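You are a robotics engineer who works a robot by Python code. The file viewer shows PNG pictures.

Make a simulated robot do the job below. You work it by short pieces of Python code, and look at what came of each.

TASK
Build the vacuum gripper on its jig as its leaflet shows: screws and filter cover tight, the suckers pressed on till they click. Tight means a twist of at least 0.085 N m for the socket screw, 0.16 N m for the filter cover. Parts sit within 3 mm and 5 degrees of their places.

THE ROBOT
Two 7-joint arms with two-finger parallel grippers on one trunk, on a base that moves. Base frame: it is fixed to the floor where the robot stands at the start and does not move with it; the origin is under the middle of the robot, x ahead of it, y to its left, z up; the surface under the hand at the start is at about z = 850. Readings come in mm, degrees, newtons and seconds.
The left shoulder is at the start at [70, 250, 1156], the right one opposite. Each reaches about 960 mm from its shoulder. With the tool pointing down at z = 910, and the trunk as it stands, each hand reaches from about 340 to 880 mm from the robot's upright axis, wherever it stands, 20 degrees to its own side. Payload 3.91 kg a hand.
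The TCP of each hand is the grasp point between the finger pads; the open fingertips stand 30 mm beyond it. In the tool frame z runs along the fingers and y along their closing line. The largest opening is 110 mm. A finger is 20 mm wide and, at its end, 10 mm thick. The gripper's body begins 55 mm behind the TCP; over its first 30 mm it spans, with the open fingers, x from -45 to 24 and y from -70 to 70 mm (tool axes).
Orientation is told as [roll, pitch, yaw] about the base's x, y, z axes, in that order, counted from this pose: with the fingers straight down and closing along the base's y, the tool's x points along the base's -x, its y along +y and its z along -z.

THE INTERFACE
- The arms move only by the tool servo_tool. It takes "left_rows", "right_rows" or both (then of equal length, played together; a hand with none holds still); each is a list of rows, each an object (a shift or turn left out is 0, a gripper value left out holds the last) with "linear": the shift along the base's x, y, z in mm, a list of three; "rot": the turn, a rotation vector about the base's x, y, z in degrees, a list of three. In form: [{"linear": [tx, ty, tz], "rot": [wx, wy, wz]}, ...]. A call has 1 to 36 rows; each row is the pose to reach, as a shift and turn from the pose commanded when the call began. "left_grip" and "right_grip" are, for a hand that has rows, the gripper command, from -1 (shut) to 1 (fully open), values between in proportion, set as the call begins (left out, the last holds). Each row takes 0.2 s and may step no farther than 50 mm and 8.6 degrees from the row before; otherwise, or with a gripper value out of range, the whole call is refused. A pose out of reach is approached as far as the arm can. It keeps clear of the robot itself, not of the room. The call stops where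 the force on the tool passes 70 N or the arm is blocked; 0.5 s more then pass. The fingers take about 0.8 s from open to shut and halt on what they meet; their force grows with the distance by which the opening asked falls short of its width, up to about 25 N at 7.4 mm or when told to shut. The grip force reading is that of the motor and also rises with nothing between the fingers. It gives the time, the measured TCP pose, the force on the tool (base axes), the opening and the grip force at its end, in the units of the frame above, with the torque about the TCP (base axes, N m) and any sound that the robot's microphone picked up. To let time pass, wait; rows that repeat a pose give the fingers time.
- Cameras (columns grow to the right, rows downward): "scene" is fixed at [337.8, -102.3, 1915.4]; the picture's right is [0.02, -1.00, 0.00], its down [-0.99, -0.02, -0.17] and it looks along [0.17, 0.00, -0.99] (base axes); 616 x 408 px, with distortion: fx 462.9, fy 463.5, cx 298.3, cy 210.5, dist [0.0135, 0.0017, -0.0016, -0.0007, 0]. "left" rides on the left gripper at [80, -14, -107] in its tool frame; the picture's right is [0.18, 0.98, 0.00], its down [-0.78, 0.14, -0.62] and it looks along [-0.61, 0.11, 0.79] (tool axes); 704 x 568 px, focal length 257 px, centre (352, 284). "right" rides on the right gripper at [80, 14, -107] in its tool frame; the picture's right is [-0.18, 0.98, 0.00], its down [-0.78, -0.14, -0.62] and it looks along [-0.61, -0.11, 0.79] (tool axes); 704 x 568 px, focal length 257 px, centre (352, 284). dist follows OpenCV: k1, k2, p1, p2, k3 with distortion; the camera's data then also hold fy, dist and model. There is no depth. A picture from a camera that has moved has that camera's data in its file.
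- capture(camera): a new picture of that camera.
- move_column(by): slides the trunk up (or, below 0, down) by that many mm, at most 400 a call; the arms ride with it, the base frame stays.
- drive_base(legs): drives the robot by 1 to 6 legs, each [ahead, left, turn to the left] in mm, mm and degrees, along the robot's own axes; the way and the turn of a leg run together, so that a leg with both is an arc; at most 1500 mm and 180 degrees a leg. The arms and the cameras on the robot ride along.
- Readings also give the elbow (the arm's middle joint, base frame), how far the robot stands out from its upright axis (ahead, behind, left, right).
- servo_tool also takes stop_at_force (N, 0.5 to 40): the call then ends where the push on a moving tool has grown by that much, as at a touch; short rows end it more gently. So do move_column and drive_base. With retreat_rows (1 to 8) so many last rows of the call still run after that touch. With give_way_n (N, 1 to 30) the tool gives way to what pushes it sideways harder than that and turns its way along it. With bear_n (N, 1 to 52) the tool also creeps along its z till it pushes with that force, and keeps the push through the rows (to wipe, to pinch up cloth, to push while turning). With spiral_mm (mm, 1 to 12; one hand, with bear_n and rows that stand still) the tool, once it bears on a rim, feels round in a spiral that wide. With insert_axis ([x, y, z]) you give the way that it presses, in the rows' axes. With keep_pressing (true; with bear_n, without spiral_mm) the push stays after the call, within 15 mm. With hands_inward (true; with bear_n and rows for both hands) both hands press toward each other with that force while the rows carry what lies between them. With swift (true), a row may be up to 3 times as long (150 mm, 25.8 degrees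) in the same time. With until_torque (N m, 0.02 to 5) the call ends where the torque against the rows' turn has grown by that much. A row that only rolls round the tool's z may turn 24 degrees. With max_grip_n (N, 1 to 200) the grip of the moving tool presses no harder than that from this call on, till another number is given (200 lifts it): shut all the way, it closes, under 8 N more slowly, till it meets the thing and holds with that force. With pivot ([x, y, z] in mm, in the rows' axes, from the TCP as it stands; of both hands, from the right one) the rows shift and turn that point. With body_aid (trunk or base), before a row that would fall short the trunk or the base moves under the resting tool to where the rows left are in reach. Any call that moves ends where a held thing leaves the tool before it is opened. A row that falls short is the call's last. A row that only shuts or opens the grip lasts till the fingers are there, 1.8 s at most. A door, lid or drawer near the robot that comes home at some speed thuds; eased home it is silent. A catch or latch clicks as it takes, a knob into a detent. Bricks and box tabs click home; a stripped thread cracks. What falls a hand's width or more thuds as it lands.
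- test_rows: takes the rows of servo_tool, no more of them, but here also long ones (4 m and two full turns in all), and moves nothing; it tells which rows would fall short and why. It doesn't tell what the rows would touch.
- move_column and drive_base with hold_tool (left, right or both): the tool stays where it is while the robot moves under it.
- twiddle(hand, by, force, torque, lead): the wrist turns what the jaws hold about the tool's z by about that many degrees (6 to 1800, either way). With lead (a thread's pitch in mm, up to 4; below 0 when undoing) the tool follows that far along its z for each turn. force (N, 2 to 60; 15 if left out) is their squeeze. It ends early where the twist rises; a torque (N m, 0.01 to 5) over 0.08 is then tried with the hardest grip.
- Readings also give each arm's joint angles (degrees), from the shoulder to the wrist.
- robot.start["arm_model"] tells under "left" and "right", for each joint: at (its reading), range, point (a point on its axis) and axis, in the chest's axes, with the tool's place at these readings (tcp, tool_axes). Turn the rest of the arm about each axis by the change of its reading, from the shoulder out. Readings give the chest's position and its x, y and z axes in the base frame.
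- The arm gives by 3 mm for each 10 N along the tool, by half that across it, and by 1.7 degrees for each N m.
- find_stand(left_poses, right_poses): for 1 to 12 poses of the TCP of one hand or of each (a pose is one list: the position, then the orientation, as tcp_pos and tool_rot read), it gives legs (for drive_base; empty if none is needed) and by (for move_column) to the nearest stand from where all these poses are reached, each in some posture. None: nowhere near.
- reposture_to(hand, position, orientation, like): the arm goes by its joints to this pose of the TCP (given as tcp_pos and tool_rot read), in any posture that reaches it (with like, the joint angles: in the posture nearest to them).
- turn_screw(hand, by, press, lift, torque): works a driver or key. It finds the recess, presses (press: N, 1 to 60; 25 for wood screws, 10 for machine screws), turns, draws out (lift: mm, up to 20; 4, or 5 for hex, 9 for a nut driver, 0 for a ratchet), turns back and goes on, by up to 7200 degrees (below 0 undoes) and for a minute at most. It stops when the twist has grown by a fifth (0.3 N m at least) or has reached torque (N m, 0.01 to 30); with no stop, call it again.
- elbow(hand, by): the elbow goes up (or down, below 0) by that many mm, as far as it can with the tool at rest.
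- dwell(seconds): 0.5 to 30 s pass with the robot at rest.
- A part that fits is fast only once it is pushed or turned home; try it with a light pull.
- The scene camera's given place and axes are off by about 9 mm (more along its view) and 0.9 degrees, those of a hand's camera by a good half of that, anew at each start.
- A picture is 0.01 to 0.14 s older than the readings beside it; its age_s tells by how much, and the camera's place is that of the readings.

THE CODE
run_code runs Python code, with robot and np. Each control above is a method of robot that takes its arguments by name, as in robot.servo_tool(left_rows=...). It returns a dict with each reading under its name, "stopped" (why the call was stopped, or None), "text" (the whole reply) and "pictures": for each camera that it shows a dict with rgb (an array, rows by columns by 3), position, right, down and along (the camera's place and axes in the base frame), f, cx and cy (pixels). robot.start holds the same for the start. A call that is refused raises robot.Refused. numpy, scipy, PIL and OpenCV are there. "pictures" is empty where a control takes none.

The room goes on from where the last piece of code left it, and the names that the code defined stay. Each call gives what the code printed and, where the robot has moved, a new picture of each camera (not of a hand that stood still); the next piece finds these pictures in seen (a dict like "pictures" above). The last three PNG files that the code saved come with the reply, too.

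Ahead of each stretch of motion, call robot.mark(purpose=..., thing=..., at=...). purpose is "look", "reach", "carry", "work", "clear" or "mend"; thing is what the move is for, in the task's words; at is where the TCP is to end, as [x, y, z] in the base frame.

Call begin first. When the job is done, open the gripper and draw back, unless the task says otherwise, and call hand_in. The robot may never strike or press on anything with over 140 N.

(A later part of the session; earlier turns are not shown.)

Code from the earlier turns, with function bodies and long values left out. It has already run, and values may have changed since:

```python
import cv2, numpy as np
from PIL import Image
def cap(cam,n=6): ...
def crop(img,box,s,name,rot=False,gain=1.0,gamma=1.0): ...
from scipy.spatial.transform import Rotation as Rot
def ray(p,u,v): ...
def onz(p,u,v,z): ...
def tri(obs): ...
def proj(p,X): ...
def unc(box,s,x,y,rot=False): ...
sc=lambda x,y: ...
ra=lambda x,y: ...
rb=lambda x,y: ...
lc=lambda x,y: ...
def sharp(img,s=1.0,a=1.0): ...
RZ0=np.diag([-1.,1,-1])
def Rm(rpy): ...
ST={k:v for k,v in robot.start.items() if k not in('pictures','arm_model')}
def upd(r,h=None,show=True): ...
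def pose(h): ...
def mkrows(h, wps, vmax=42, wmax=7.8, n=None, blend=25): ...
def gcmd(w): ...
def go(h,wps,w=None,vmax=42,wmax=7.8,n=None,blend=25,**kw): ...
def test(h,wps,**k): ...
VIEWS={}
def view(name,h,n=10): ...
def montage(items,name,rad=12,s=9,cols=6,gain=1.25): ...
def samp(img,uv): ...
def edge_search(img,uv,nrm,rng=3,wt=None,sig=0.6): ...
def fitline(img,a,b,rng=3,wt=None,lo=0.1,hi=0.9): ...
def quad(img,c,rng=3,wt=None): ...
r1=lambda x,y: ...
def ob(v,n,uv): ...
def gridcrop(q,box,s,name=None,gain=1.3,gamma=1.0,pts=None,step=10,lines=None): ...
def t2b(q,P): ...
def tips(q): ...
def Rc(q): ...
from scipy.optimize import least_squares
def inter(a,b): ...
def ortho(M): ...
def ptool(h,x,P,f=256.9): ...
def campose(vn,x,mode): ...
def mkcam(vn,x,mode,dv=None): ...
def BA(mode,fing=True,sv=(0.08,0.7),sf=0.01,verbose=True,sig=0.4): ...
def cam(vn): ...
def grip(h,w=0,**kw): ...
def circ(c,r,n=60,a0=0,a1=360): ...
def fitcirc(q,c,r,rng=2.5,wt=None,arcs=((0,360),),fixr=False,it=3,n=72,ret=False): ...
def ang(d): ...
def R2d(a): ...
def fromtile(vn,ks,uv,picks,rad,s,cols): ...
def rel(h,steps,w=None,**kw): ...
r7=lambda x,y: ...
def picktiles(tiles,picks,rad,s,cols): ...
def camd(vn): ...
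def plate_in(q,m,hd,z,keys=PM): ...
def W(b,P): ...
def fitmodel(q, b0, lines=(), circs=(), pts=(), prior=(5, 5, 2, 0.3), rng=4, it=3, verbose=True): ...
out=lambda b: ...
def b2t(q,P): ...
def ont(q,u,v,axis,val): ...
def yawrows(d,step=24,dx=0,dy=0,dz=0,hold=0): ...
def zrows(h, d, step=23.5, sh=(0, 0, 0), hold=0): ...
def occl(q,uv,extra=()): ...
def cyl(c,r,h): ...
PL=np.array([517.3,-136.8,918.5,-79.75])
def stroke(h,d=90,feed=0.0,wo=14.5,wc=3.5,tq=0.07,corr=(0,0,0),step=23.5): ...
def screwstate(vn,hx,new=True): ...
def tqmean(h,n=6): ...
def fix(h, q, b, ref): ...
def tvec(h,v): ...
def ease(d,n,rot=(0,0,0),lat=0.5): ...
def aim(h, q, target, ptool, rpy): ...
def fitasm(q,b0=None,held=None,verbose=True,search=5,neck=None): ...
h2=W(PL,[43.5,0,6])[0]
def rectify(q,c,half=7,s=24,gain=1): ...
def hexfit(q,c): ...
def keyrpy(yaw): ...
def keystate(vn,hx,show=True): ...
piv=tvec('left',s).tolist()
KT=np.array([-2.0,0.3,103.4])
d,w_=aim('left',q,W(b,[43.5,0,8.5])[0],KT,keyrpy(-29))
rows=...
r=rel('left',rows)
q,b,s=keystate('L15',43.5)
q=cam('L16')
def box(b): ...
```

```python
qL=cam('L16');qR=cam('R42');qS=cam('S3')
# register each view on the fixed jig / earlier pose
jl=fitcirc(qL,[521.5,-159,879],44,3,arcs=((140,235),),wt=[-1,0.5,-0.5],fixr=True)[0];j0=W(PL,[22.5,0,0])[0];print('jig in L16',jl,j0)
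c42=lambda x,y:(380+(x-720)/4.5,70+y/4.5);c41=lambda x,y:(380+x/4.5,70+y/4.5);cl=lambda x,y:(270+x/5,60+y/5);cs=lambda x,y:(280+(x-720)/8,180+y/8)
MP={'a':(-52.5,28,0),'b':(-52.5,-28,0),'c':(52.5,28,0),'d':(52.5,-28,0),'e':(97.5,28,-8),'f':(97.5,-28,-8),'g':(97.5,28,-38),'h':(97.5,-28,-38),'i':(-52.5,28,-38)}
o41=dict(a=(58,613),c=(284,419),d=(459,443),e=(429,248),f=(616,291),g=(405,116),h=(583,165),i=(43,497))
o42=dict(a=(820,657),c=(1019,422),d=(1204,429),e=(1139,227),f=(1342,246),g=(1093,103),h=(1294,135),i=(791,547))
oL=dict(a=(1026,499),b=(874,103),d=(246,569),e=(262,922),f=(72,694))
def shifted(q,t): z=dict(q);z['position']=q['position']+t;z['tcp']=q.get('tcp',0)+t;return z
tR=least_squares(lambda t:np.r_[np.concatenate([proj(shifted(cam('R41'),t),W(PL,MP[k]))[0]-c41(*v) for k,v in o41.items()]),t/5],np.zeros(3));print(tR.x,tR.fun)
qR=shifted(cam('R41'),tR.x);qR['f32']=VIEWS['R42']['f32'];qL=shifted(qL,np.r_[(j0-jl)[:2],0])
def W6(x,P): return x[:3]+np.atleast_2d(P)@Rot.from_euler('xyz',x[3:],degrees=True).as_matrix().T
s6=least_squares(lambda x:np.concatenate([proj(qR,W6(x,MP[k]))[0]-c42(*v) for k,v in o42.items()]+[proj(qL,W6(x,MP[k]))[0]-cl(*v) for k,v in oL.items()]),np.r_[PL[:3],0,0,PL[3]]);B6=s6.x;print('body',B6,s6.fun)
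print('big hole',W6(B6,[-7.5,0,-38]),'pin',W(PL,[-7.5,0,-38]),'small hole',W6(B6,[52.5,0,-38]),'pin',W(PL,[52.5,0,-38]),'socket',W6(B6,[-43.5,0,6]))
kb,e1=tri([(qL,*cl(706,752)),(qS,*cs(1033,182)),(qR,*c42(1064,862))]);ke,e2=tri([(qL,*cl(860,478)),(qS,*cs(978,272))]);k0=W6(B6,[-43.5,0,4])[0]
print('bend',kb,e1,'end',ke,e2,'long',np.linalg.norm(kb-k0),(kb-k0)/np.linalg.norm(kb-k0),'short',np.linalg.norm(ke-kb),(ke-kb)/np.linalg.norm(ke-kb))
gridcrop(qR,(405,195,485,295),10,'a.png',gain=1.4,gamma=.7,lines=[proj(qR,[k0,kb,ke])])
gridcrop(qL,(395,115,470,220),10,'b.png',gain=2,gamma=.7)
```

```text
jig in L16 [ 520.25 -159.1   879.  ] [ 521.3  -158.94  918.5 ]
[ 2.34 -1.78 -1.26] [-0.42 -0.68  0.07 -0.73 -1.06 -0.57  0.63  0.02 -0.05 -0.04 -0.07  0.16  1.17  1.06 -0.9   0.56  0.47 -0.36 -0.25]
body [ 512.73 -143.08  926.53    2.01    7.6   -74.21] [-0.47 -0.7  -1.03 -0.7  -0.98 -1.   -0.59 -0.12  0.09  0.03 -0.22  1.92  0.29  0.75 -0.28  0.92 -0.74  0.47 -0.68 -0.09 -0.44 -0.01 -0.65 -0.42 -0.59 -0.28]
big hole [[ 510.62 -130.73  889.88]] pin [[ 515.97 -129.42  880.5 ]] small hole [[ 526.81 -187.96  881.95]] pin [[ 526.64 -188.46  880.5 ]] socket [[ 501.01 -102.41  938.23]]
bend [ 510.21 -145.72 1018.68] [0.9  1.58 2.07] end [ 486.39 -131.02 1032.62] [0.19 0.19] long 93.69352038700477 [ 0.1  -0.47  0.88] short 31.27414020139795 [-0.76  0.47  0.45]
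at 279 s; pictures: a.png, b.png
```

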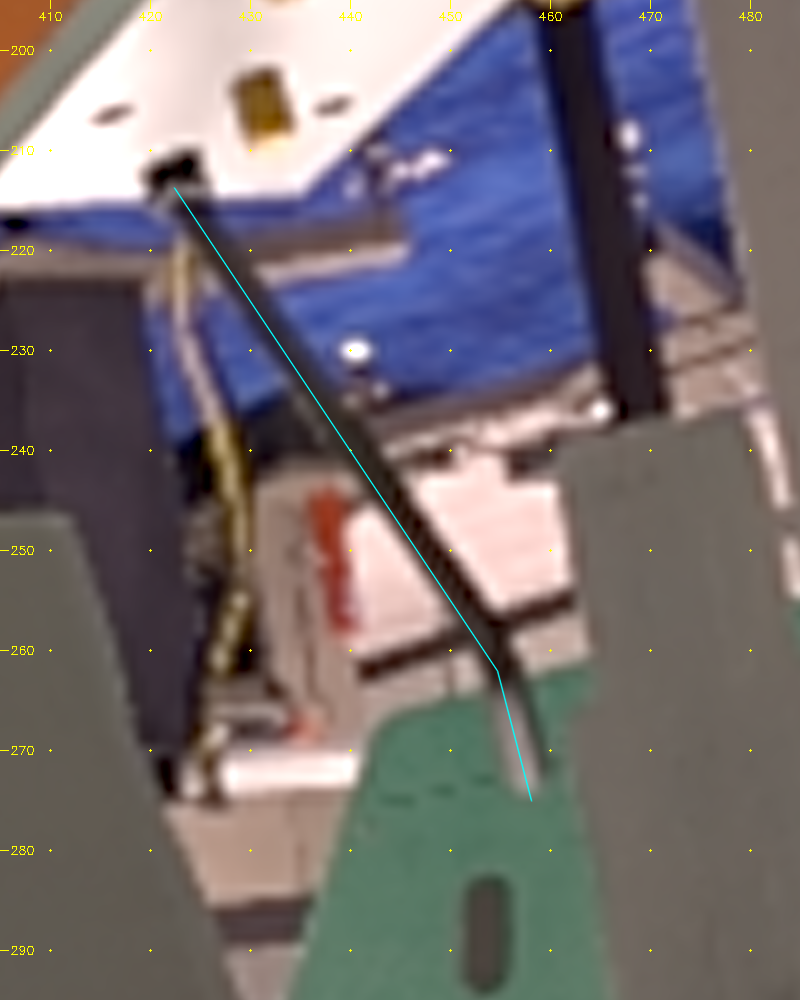

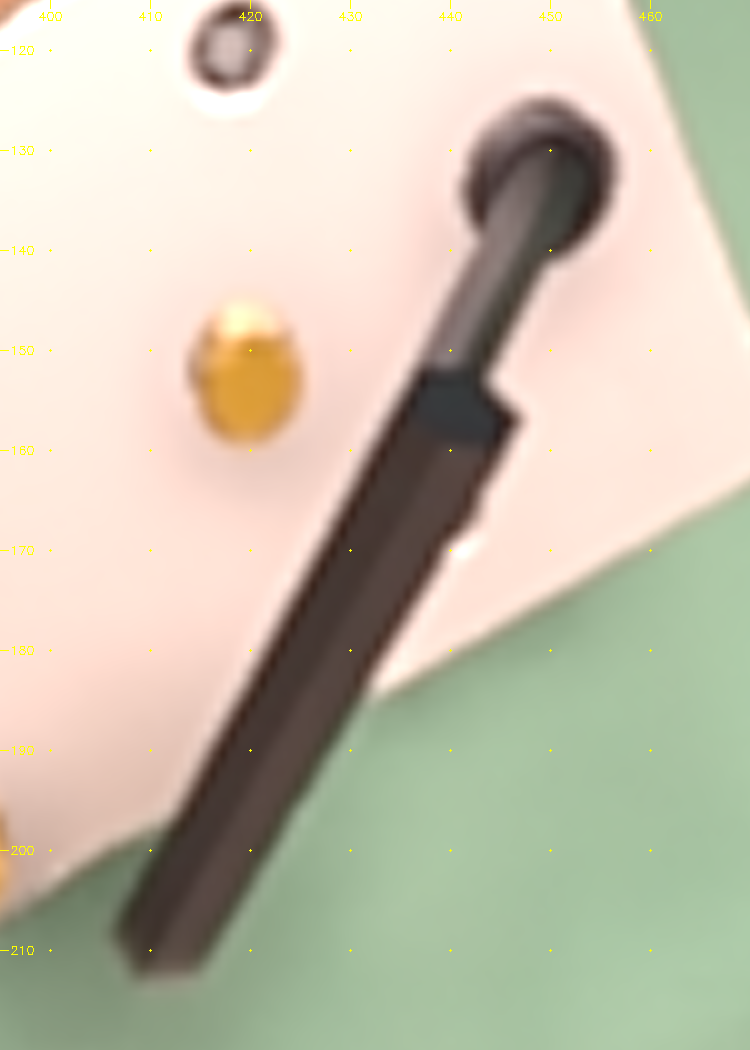

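```python
def frame(z,x):
    z=np.array(z,float)/np.linalg.norm(z);x=np.array(x,float);x=x-z*(x@z);x/=np.linalg.norm(x);return np.stack([x,np.cross(z,x),z],1)
def torpy(R): return Rot.from_matrix(R@RZ0).as_euler('xyz',degrees=True)
k0,e0=tri([(qL,449.3,134.2),(qR,423.0,213.8)]);kb,e1=tri([(qL,410.6,211.5),(qR,456.2,261.5)]);ke,e2=tri([(qL,441.8,155.8),(qR,458.2,273.5)])
print(k0,e0,kb,e1,ke,e2,np.linalg.norm(kb-k0),np.linalg.norm(ke-kb))
RK_=frame(k0-kb,ke-kb);eK=torpy(RK_);print(eK)
ST['left_tcp_pos']=qL['tcp'].tolist();p,e=pose('left')
pre=kb-RK_[:,2]*45
robot.mark(purpose='mend',thing='hex key',at=(kb-RK_[:,2]*5).round(1).tolist())
wp=[(p+[0,0,16],None),(pre,eK)];test('left',wp+[(kb-RK_[:,2]*5,eK)])
r=go('left',wp,w=28,vmax=15,wmax=6,blend=8);print(r['left_elbow'])
q=view('L17','left',12);q=cam('L17');view('R43','right',8);qR['f32']=VIEWS['R43']['f32']
gridcrop(q,(300,150,420,290),7,'b.png',gain=1.8,gamma=.7,lines=[proj(q,t2b(q,[[0,0,137],[0,0,45],[31,0,45]]))])
gridcrop(qR,(405,195,505,305),9,'a.png',gain=1.4,gamma=.7,lines=[proj(qR,t2b(q,[[0,0,137],[0,0,45],[31,0,45]]))],pts=proj(qR,tips(q)))
```

```text
[ 501.39 -102.54  937.04] [0.78 0.78] [ 509.73 -146.21 1018.68] [1.17 1.17] [ 486.48 -131.04 1030.77] [0.52 0.52] 92.95741637740934 30.279051335363864
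[ 19.79  21.04 -34.11]
every row is in reach
left t 281.2 stop None pos [513.5, -166.7, 1056.8] rot [19.8, 21.2, -34.2] F [-0.3, -0.2, 0.0] T [0.02, 0.01, 0.0] w 27.8 gf 0.0 q [109.0, -17.5, -100.1, 75.2, 116.7, -108.1, 51.7]
   extra {"left joints allow a turn about the tool's z of": [220.0, -90.0]}
[505.2, 109.5, 1283.3]
at 281 s; pictures: scene, left, b.png, a.png
```

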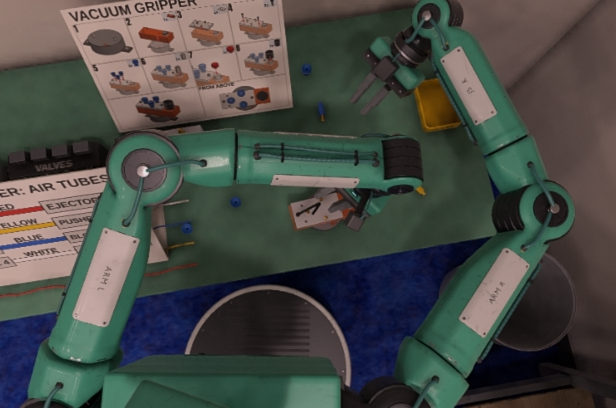

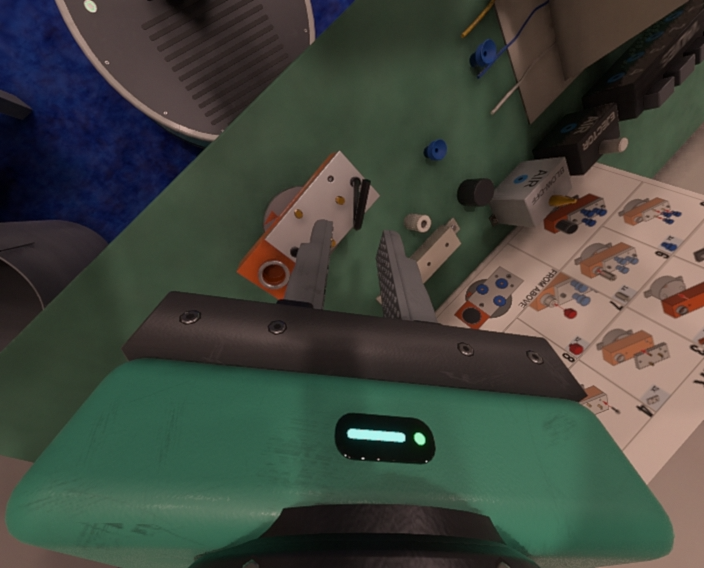

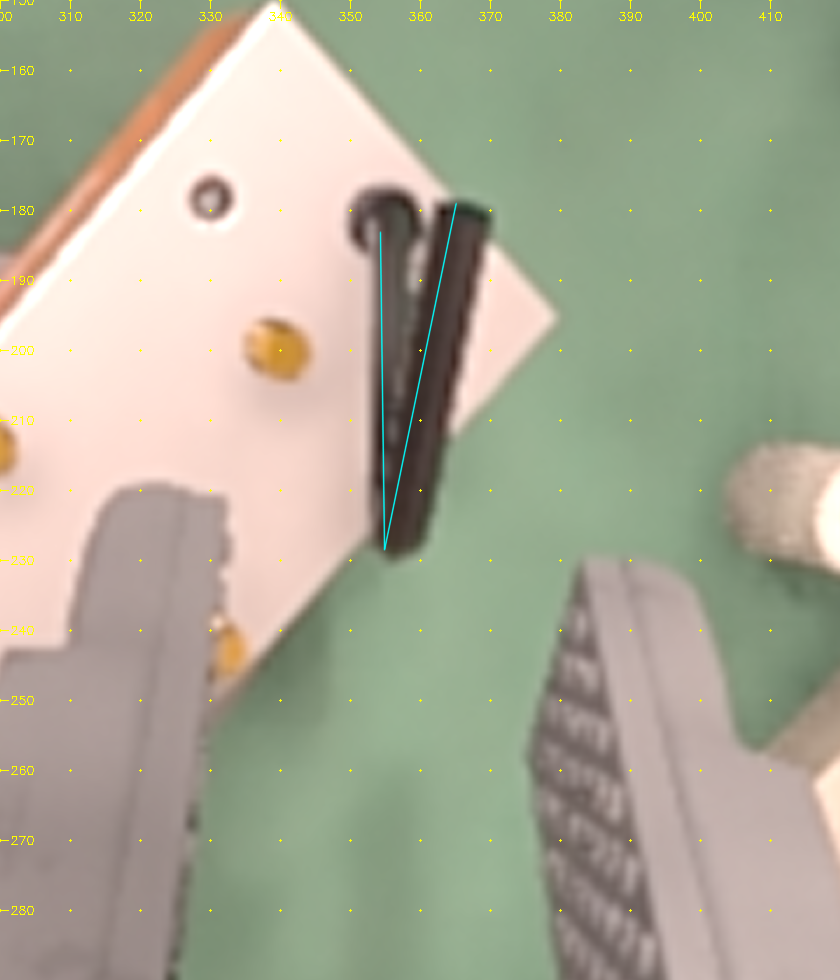

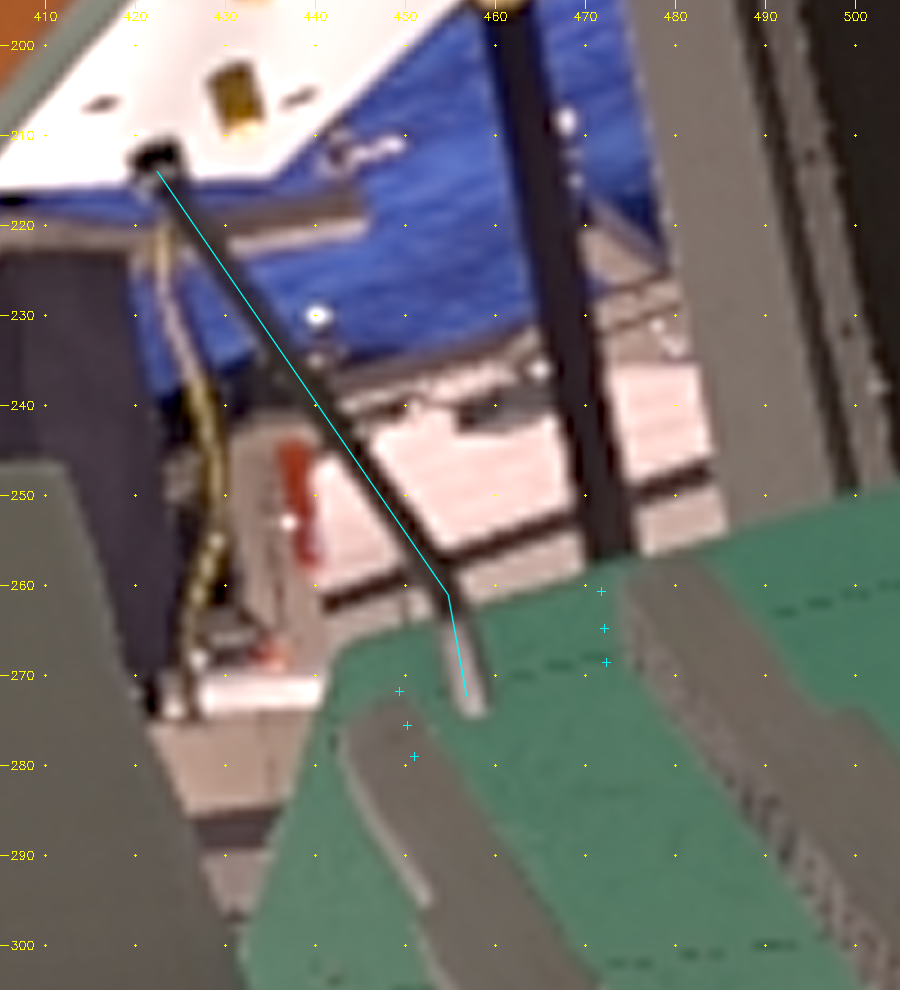

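```python
r=rel('left',ease(tvec('left',[0,0.8,41.5]),5))
q=view('L18','left',8);q=cam('L18')
gridcrop(q,(300,170,420,300),7,'b.png',gain=1.8,gamma=.7,lines=[proj(q,t2b(q,[[0,0,96],[0,0,3.5],[31,0,3.5]]))])
```

```text
left t 282.5 stop None pos [509.7, -147.0, 1021.3] rot [19.9, 21.0, -34.0] F [0.6, 0.3, 0.1] T [0.01, -0.01, 0.02] w 27.8 gf 0.1 q [106.1, -15.0, -102.2, 80.3, 114.5, -104.9, 53.9]
   extra {"left joints allow a turn about the tool's z of": [230.0, -110.0]}
at 283 s; pictures: scene, left, b.png
```

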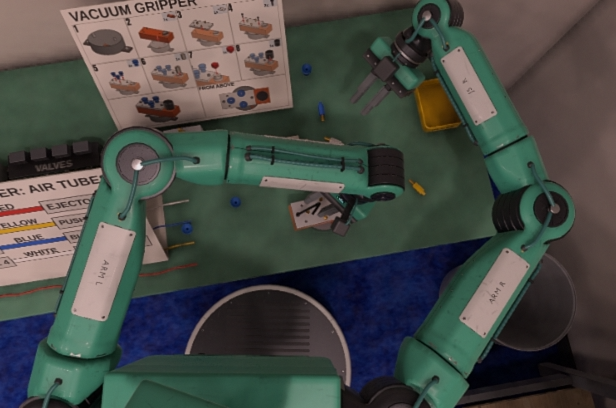

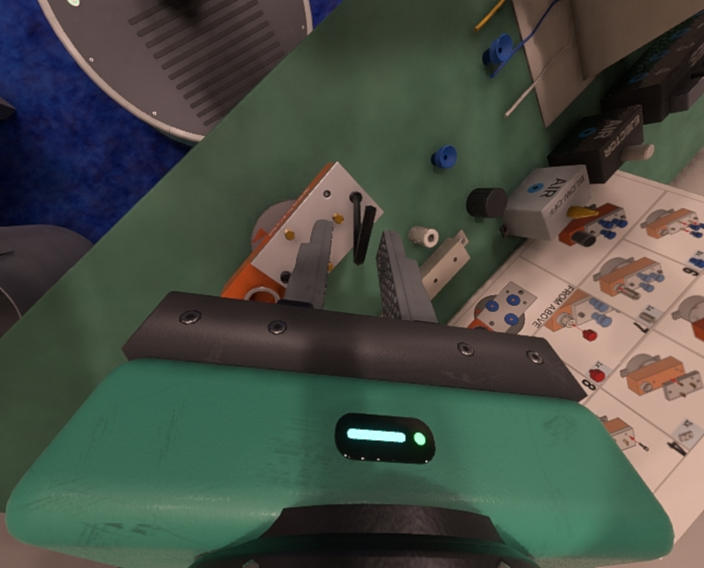

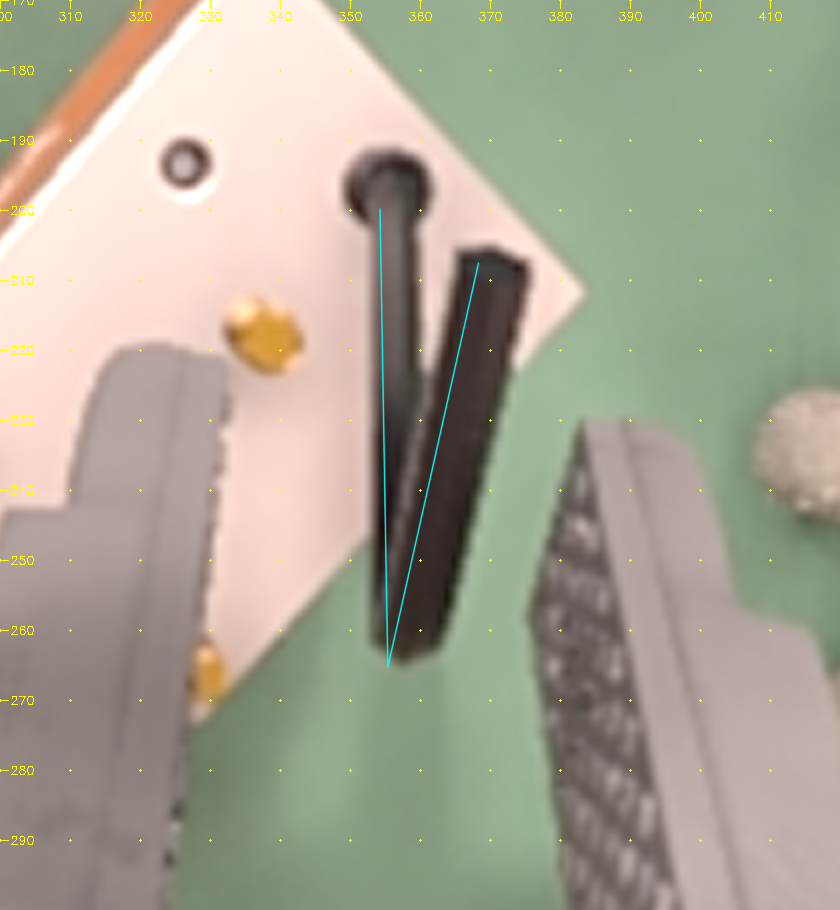

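```python
sh=tvec('left',[0,0.5,0]);r=rel('left',[tuple(sh)]*3,w=0)
nb=Rot.from_euler('xyz',B6[3:],degrees=True).as_matrix()[:,2]
R0_=Rm(pose('left')[1]);ka=R0_@np.array([1.3,0,90.]);ka/=np.linalg.norm(ka);ax=np.cross(ka,-nb);rv=ax/np.linalg.norm(ax)*np.degrees(np.arcsin(np.linalg.norm(ax)))
print(rv,torpy(Rot.from_rotvec(rv,degrees=True).as_matrix()@R0_))
if 3.5<ST['left_grip_width']<6:
    piv=tvec('left',[1.3,0.3,96.5]).tolist()
    r=rel('left',[(0,0,0,*(rv*f)) for f in np.linspace(0,1,10)[1:]],pivot=piv,stop_at_force=3.5)
q=view('L19','left',8);q=cam('L19');view('R44','right',8);qR['f32']=VIEWS['R44']['f32']
gridcrop(q,(300,150,420,300),6,'b.png',gain=1.8,gamma=.7,lines=[proj(q,t2b(q,[[0,0,96],[0,0,3.5],[31,0,3.5]]))])
gridcrop(qR,(385,150,485,290),7,'a.png',gain=1.4,gamma=.7,lines=[proj(qR,W6(B6,[MP[k] for k in 'abdca']))])
```

```text
left t 283.7 stop None pos [510.7, -147.0, 1021.5] rot [19.9, 21.1, -34.0] F [-0.5, -0.7, 0.2] T [0.01, -0.02, 0.0] w 4.5 gf 24.7 q [106.1, -14.9, -102.2, 80.3, 114.5, -105.0, 53.8]
   extra {'left_mean force': [-0.41, 0.05, -0.09], 'right_mean force': [-0.14, 0.06, -0.46], "left joints allow a turn about the tool's z of": [220.0, -120.0]}
[-20.84  -5.79  -0.75] [  6.13   4.1  -37.82]
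left t 286.2 stop None pos [501.5, -114.2, 1033.4] rot [6.1, 4.2, -37.8] F [0.0, 0.2, -0.2] T [0.0, -0.01, 0.01] w 4.5 gf 25.0 q [107.0, -0.4, -97.0, 100.3, 106.0, -87.6, 60.3]
   extra {"left joints allow a turn about the tool's z of": [230.0, -130.0]}
at 286 s; pictures: scene, left, b.png, a.png
```

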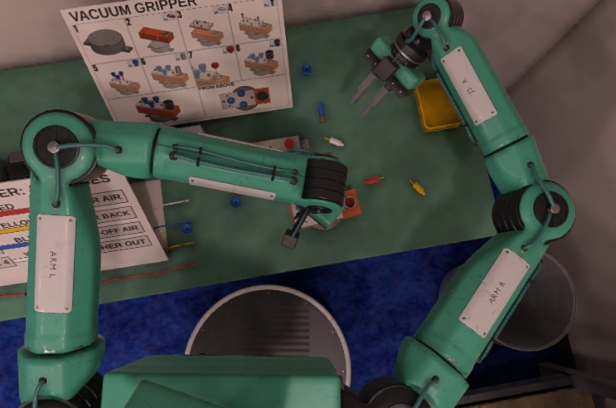

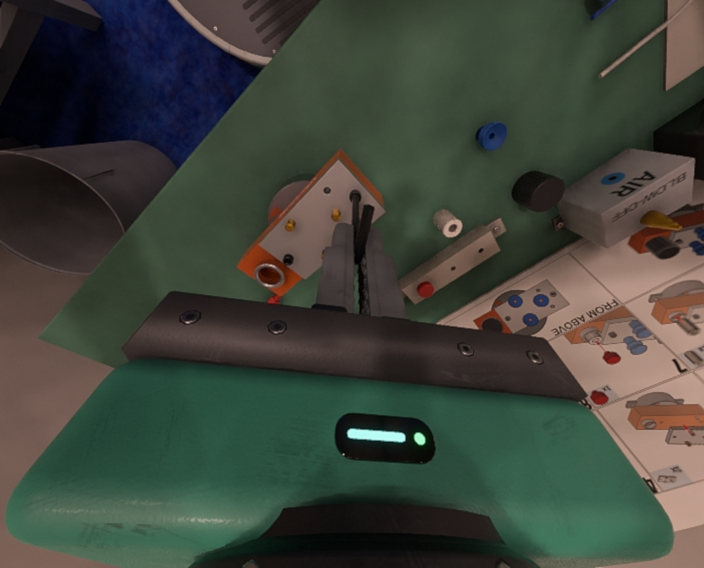

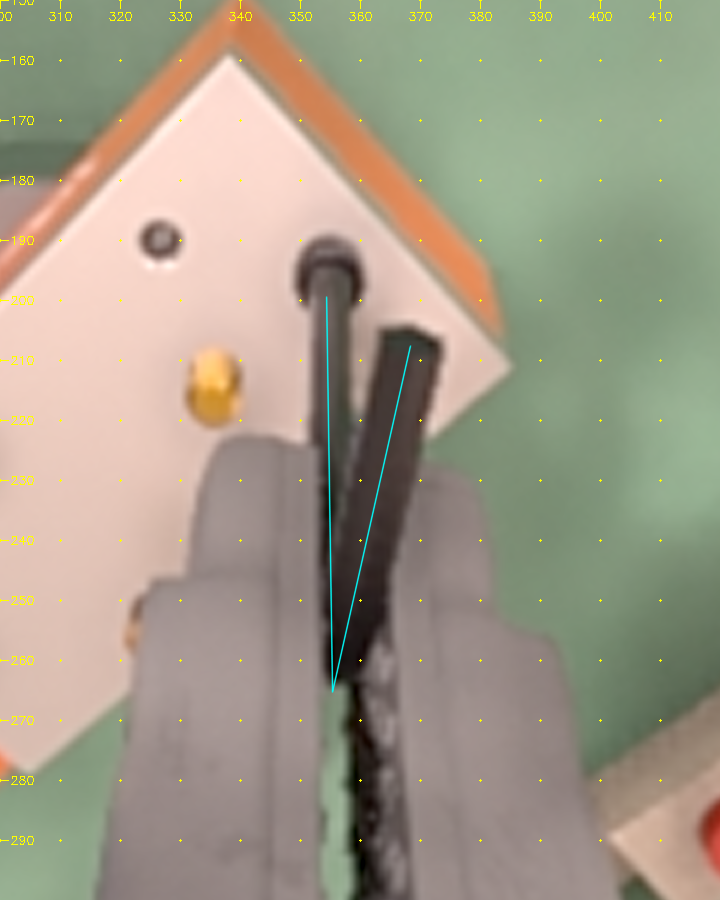

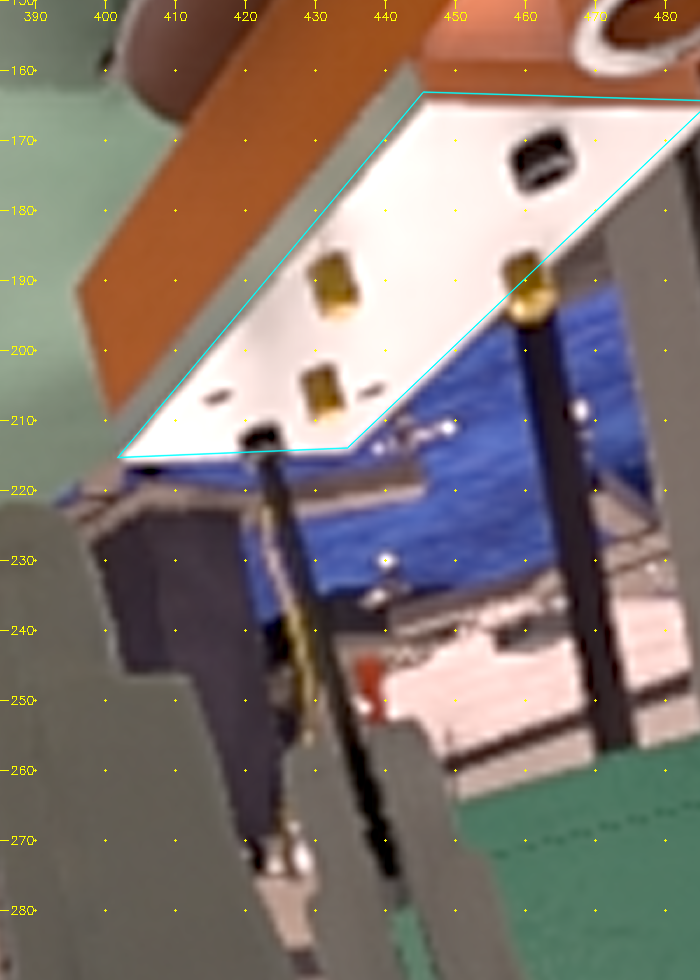

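```python
r=rel('left',[(*(nb*z),*(nb*1.5)) for z in(0.3,1.3,2.5,4,5.5,7,9)],stop_at_force=2.2)
q=view('L20','left',12);q=cam('L20');view('R45','right',8);qR['f32']=VIEWS['R45']['f32']
gridcrop(q,(320,160,400,270),8,'b.png',gain=1.8,gamma=.7)
gridcrop(qR,(385,150,485,290),7,'a.png',gain=1.4,gamma=.7,lines=[proj(qR,W6(B6,[MP[k] for k in 'abdca']))])
```

```text
left t 287.9 stop None pos [499.5, -113.7, 1042.4] rot [6.3, 3.8, -36.6] F [-0.3, -0.4, -1.2] T [0.0, 0.01, 0.01] w 4.5 gf 25.3 q [107.7, -0.4, -96.3, 100.2, 106.8, -88.2, 61.6]
   extra {"left joints allow a turn about the tool's z of": [230.0, -130.0]}
at 288 s; pictures: scene, left, b.png, a.png
```

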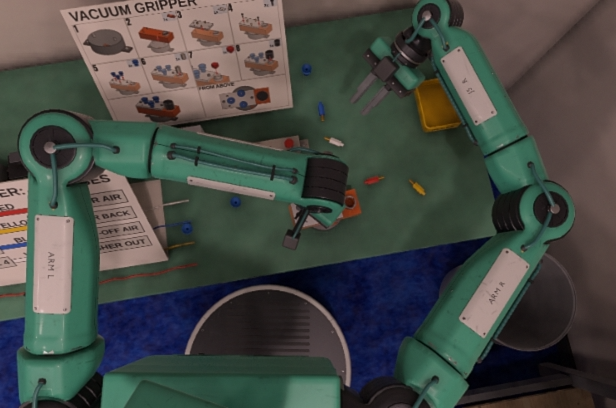

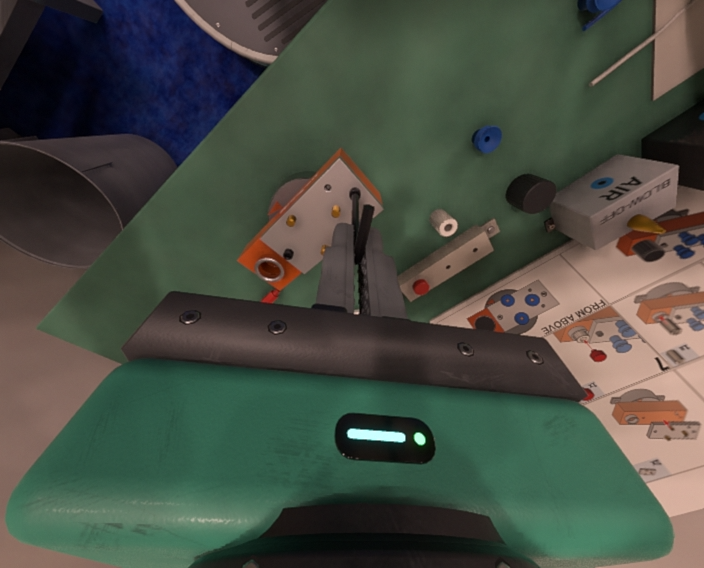

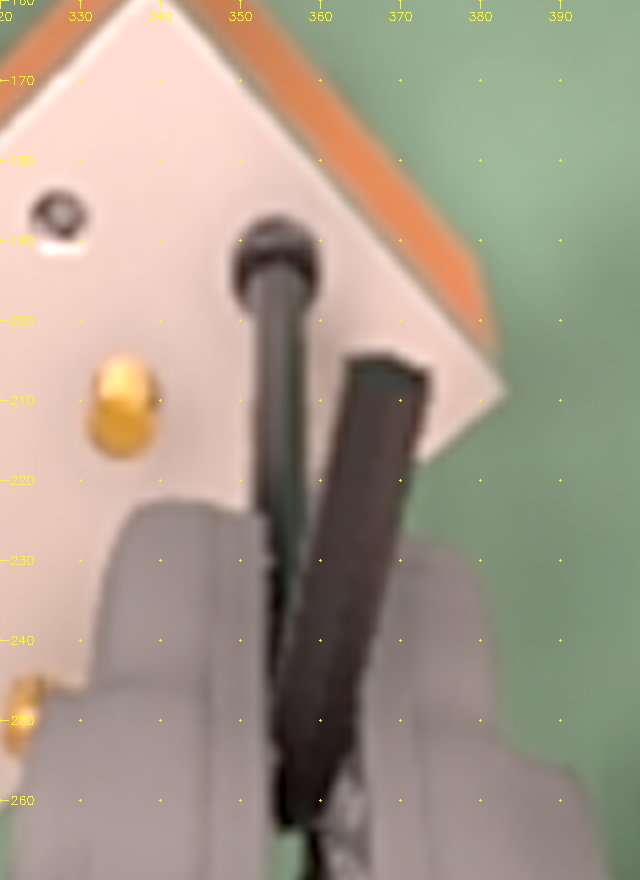

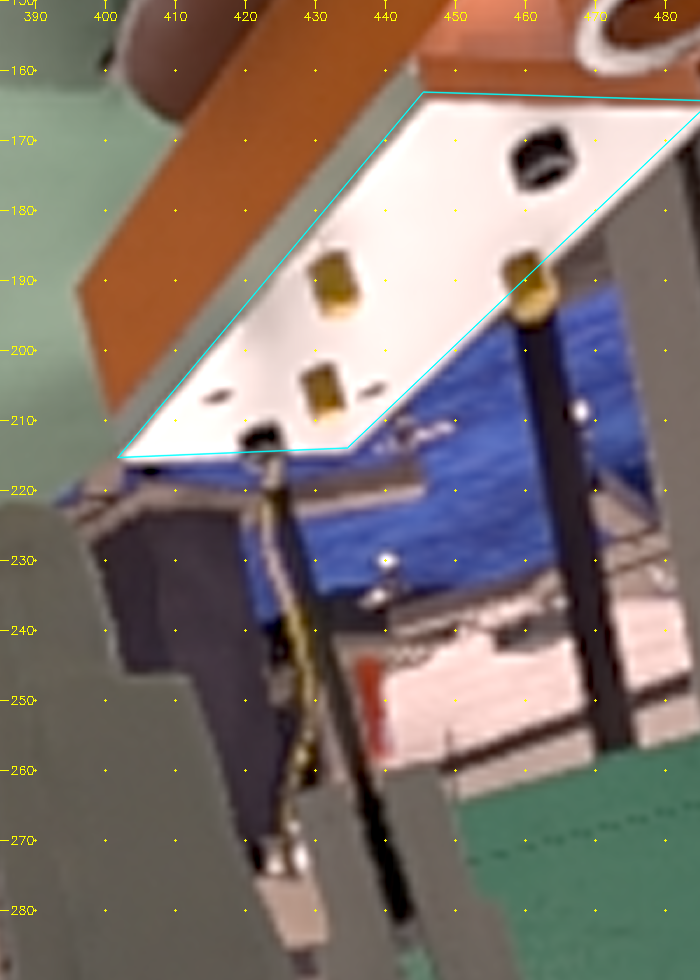

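```python
GL=np.array([79,0,-6.5]);RLo=Rm([0,-38,180])
def gpose(B): 
    Rb=Rot.from_euler('xyz',B[3:],degrees=True).as_matrix();return W6(B,GL)[0],Rb@RLo
g,Rg=gpose(B6);eg=torpy(Rg);pre=g-Rg[:,2]*45;print(g,eg,pre)
robot.mark(purpose='mend',thing='gripper body',at=g.round(1).tolist())
wp=[(pre-Rg[:,2]*22,eg),(pre,eg)];test('right',wp+[(g,eg)])
r=go('right',wp,w=76,vmax=32,blend=14)
q=view('R46','right',10);q=cam('R46')
def wire(B): return [W6(B,[MP[k] for k in s_]) for s_ in('abdca','efhge')]
gridcrop(q,(250,100,470,330),5,'a.png',gain=1.3,gamma=.8,step=20,lines=[proj(q,w_) for w_ in wire(B6)]+[proj(q,circ([*j0[:2],879.5],44))])
```

```text
[ 534.02 -217.54  909.65] [ -2.85 -45.57 107.56] [ 541.57 -248.81  941.11]
every row is in reach
right t 290.2 stop None pos [540.9, -247.6, 942.9] rot [-2.7, -45.4, 107.4] F [-0.7, 0.8, 0.1] T [0.0, -0.01, 0.0] w 75.8 gf 0.1 q [73.0, 70.3, -83.8, 114.5, -56.4, 63.6, 105.2]
   extra {"right joints allow a turn about the tool's z of": [70.0, -280.0]}
at 290 s; pictures: scene, right, a.png
```

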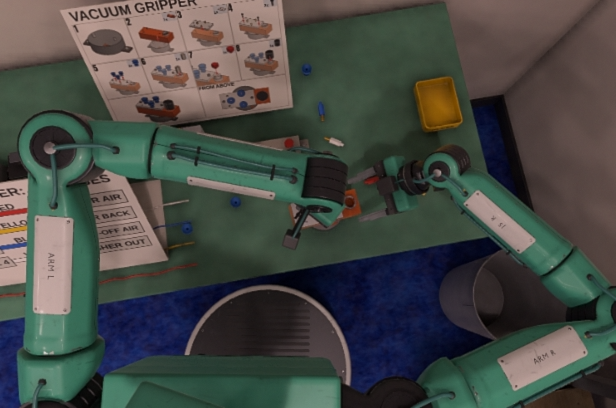

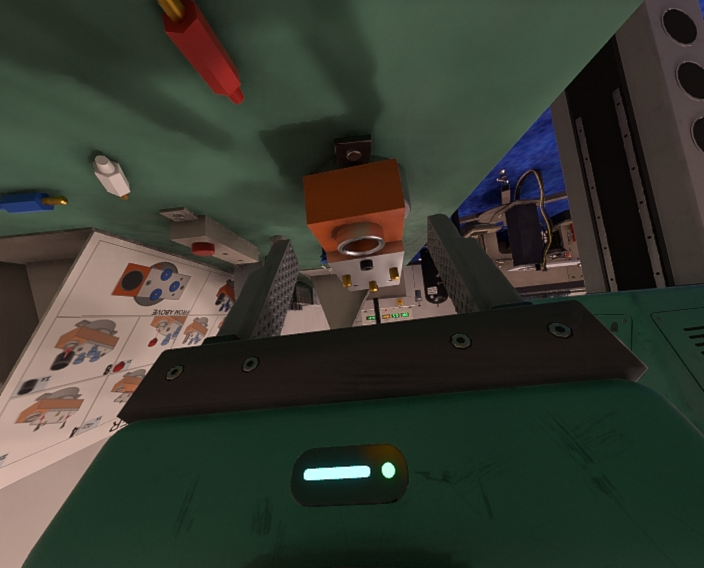

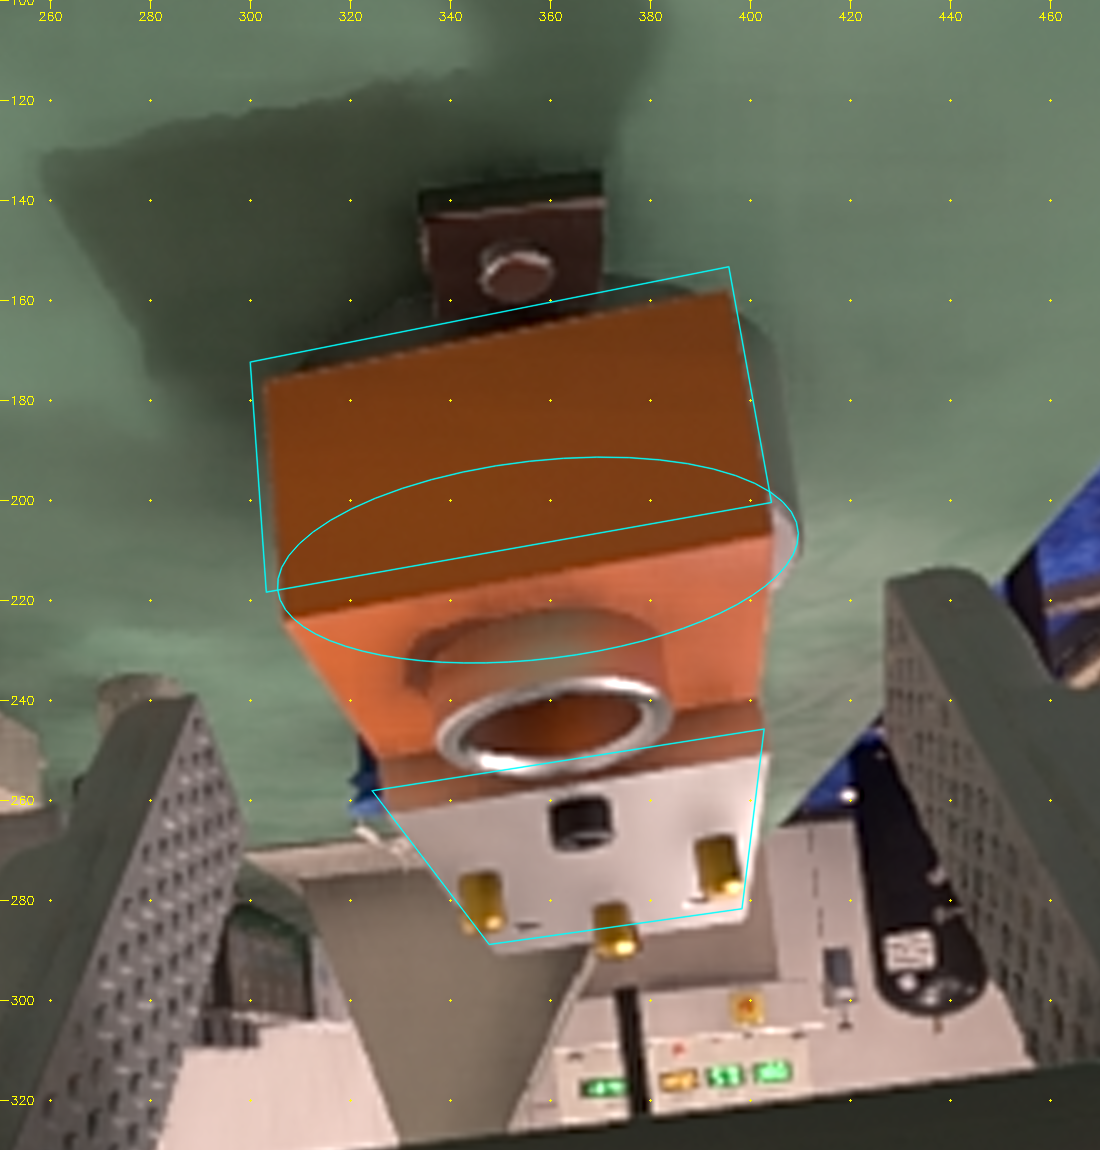

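```python
c46=lambda x,y:(250+x/5,100+y/5)
o46=dict(g=(263,381),h=(731,288),e=(283,620),f=(773,534),c=(385,812),d=(771,753),a=(497,954),b=(747,918))
s6=least_squares(lambda x:np.r_[np.concatenate([proj(q,W6(x,MP[k]))[0]-c46(*v) for k,v in o46.items()])/0.4,(x-B6)/[3,3,3,1,1,1]],B6);B7=s6.x;print(B7,s6.fun*0.4)
g,Rg=gpose(B7);eg=torpy(Rg)
d,w_=aim('right',q,g,[0,0,0],eg);print(d,w_)
r=rel('right',[(*(d*f),*(w_*min(1,2*f))) for f in(.15,.42,.7,.9,1)])
q=view('R47','right',6);q=cam('R47')
gridcrop(q,(250,130,470,330),5,'a.png',gain=1.3,gamma=.8,step=20,lines=[proj(q,w_) for w_ in wire(B7)])
```

```text
[ 511.21 -141.59  928.83    1.93    7.5   -73.89] [-0.32  1.5   0.92  1.28 -1.11 -0.45  0.94 -0.82 -0.72 -0.77 -0.12 -1.05 -0.03 -0.06  0.32  0.11 -0.2   0.2   0.31 -0.04 -0.04  0.13]
[ -7.98  31.64 -30.82] [0.07 0.   0.39]
right t 291.6 stop None pos [534.7, -216.3, 911.1] rot [-2.7, -45.5, 107.9] F [-1.0, 1.0, 0.3] T [-0.02, 0.02, -0.02] w 75.8 gf 0.1 q [71.9, 66.8, -87.5, 115.5, -59.7, 58.3, 106.7]
   extra {"right joints allow a turn about the tool's z of": [70.0, -280.0]}
at 292 s; pictures: scene, right, a.png
```

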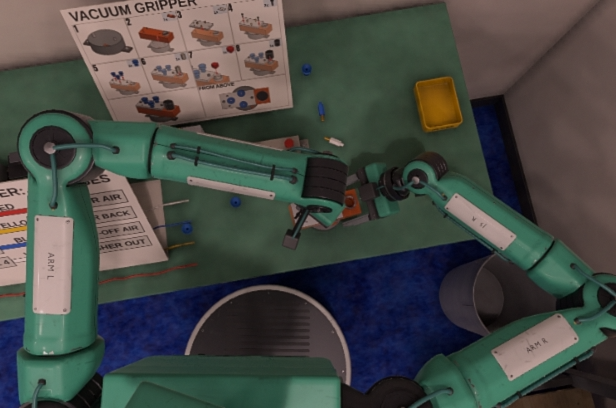

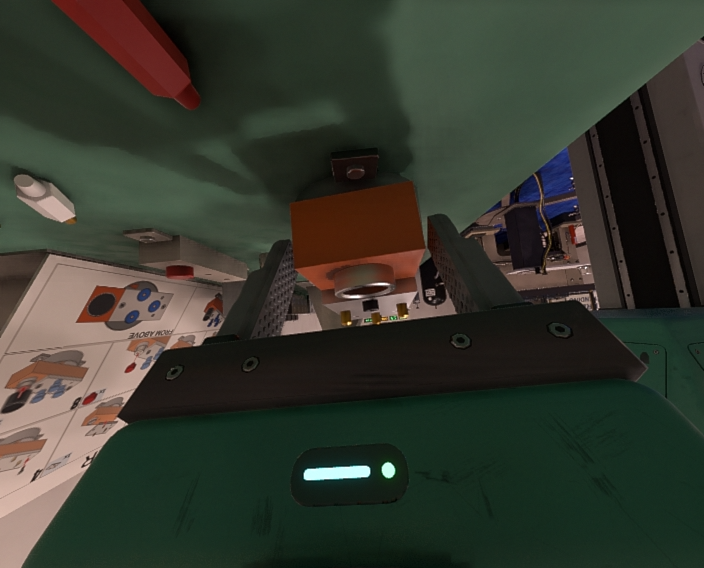

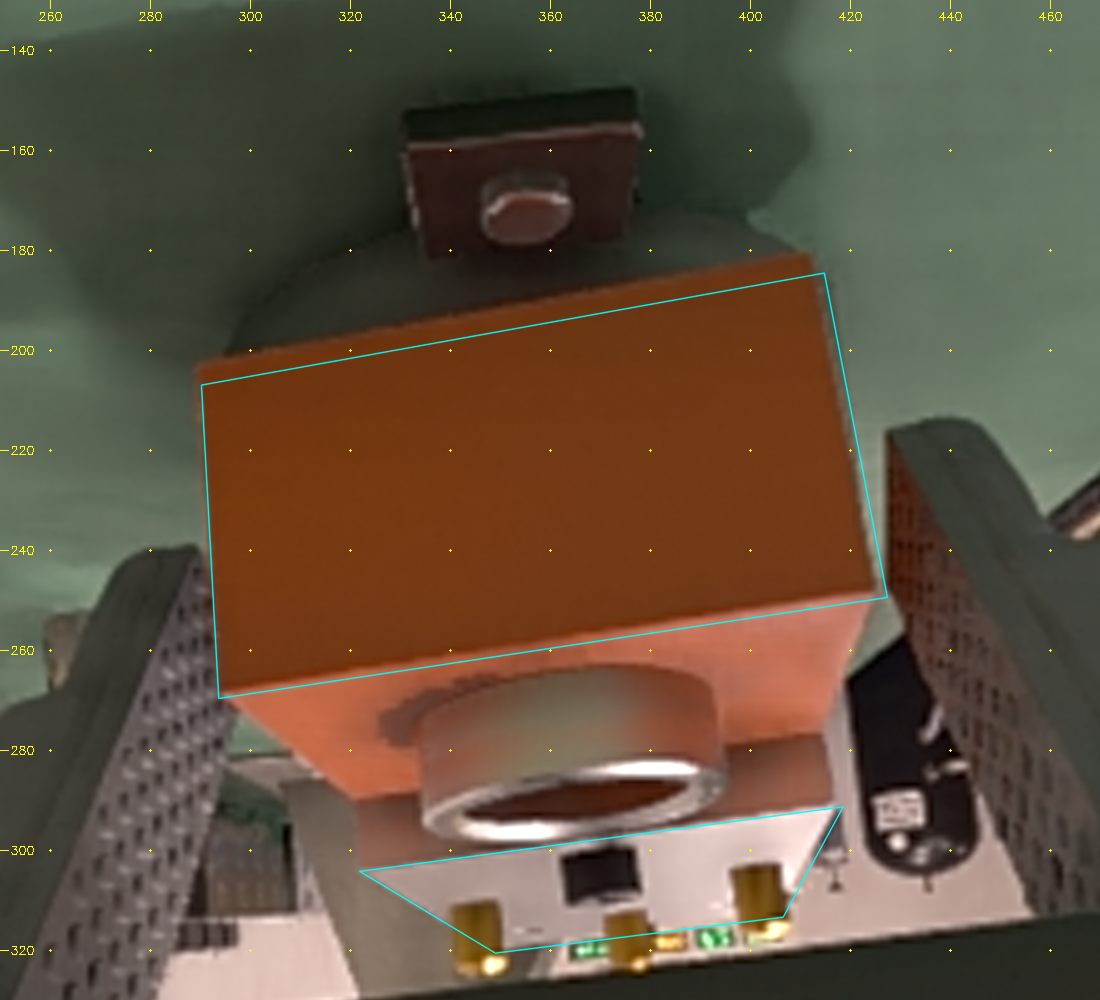

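```python
r=grip('right',0)
Rb=Rot.from_euler('xyz',B7[3:],degrees=True)
piv=Rb.apply(np.array([52.5,0,-37])-GL)
r=rel('right',[(0,0,0,-5.7*f) for f in(.15,.4,.65,.87,1)],pivot=piv.tolist(),stop_at_force=15)
q=view('L21','left',8);q=cam('L21');view('R48','right',6)
gridcrop(q,(220,130,420,310),5,'b.png',gain=1.5,gamma=.8,step=20,lines=[proj(q,box(PL)[0]),proj(q,circ([*j0[:2],879],44))])
```

```text
right t 292.6 stop None pos [533.7, -215.8, 910.8] rot [-2.6, -45.6, 107.6] F [0.3, 0.3, 0.2] T [-0.01, -0.06, 0.04] w 56.0 gf 25.1 q [71.8, 66.9, -87.4, 115.6, -59.7, 58.1, 106.8]
   extra {'left_mean force': [0.27, -0.18, -0.38], 'right_mean force': [-0.19, -0.35, 0.28], "right joints allow a turn about the tool's z of": [70.0, -280.0]}
right t 294.1 stop None pos [531.3, -214.1, 911.0] rot [-2.6, -45.4, 102.0] F [2.0, 3.0, 3.8] T [-0.23, 0.23, 0.06] w 55.9 gf 24.4 q [71.6, 68.9, -87.8, 118.3, -62.1, 53.7, 112.2]
   extra {"right joints allow a turn about the tool's z of": [60.0, -290.0]}
at 294 s; pictures: scene, right, b.png
```

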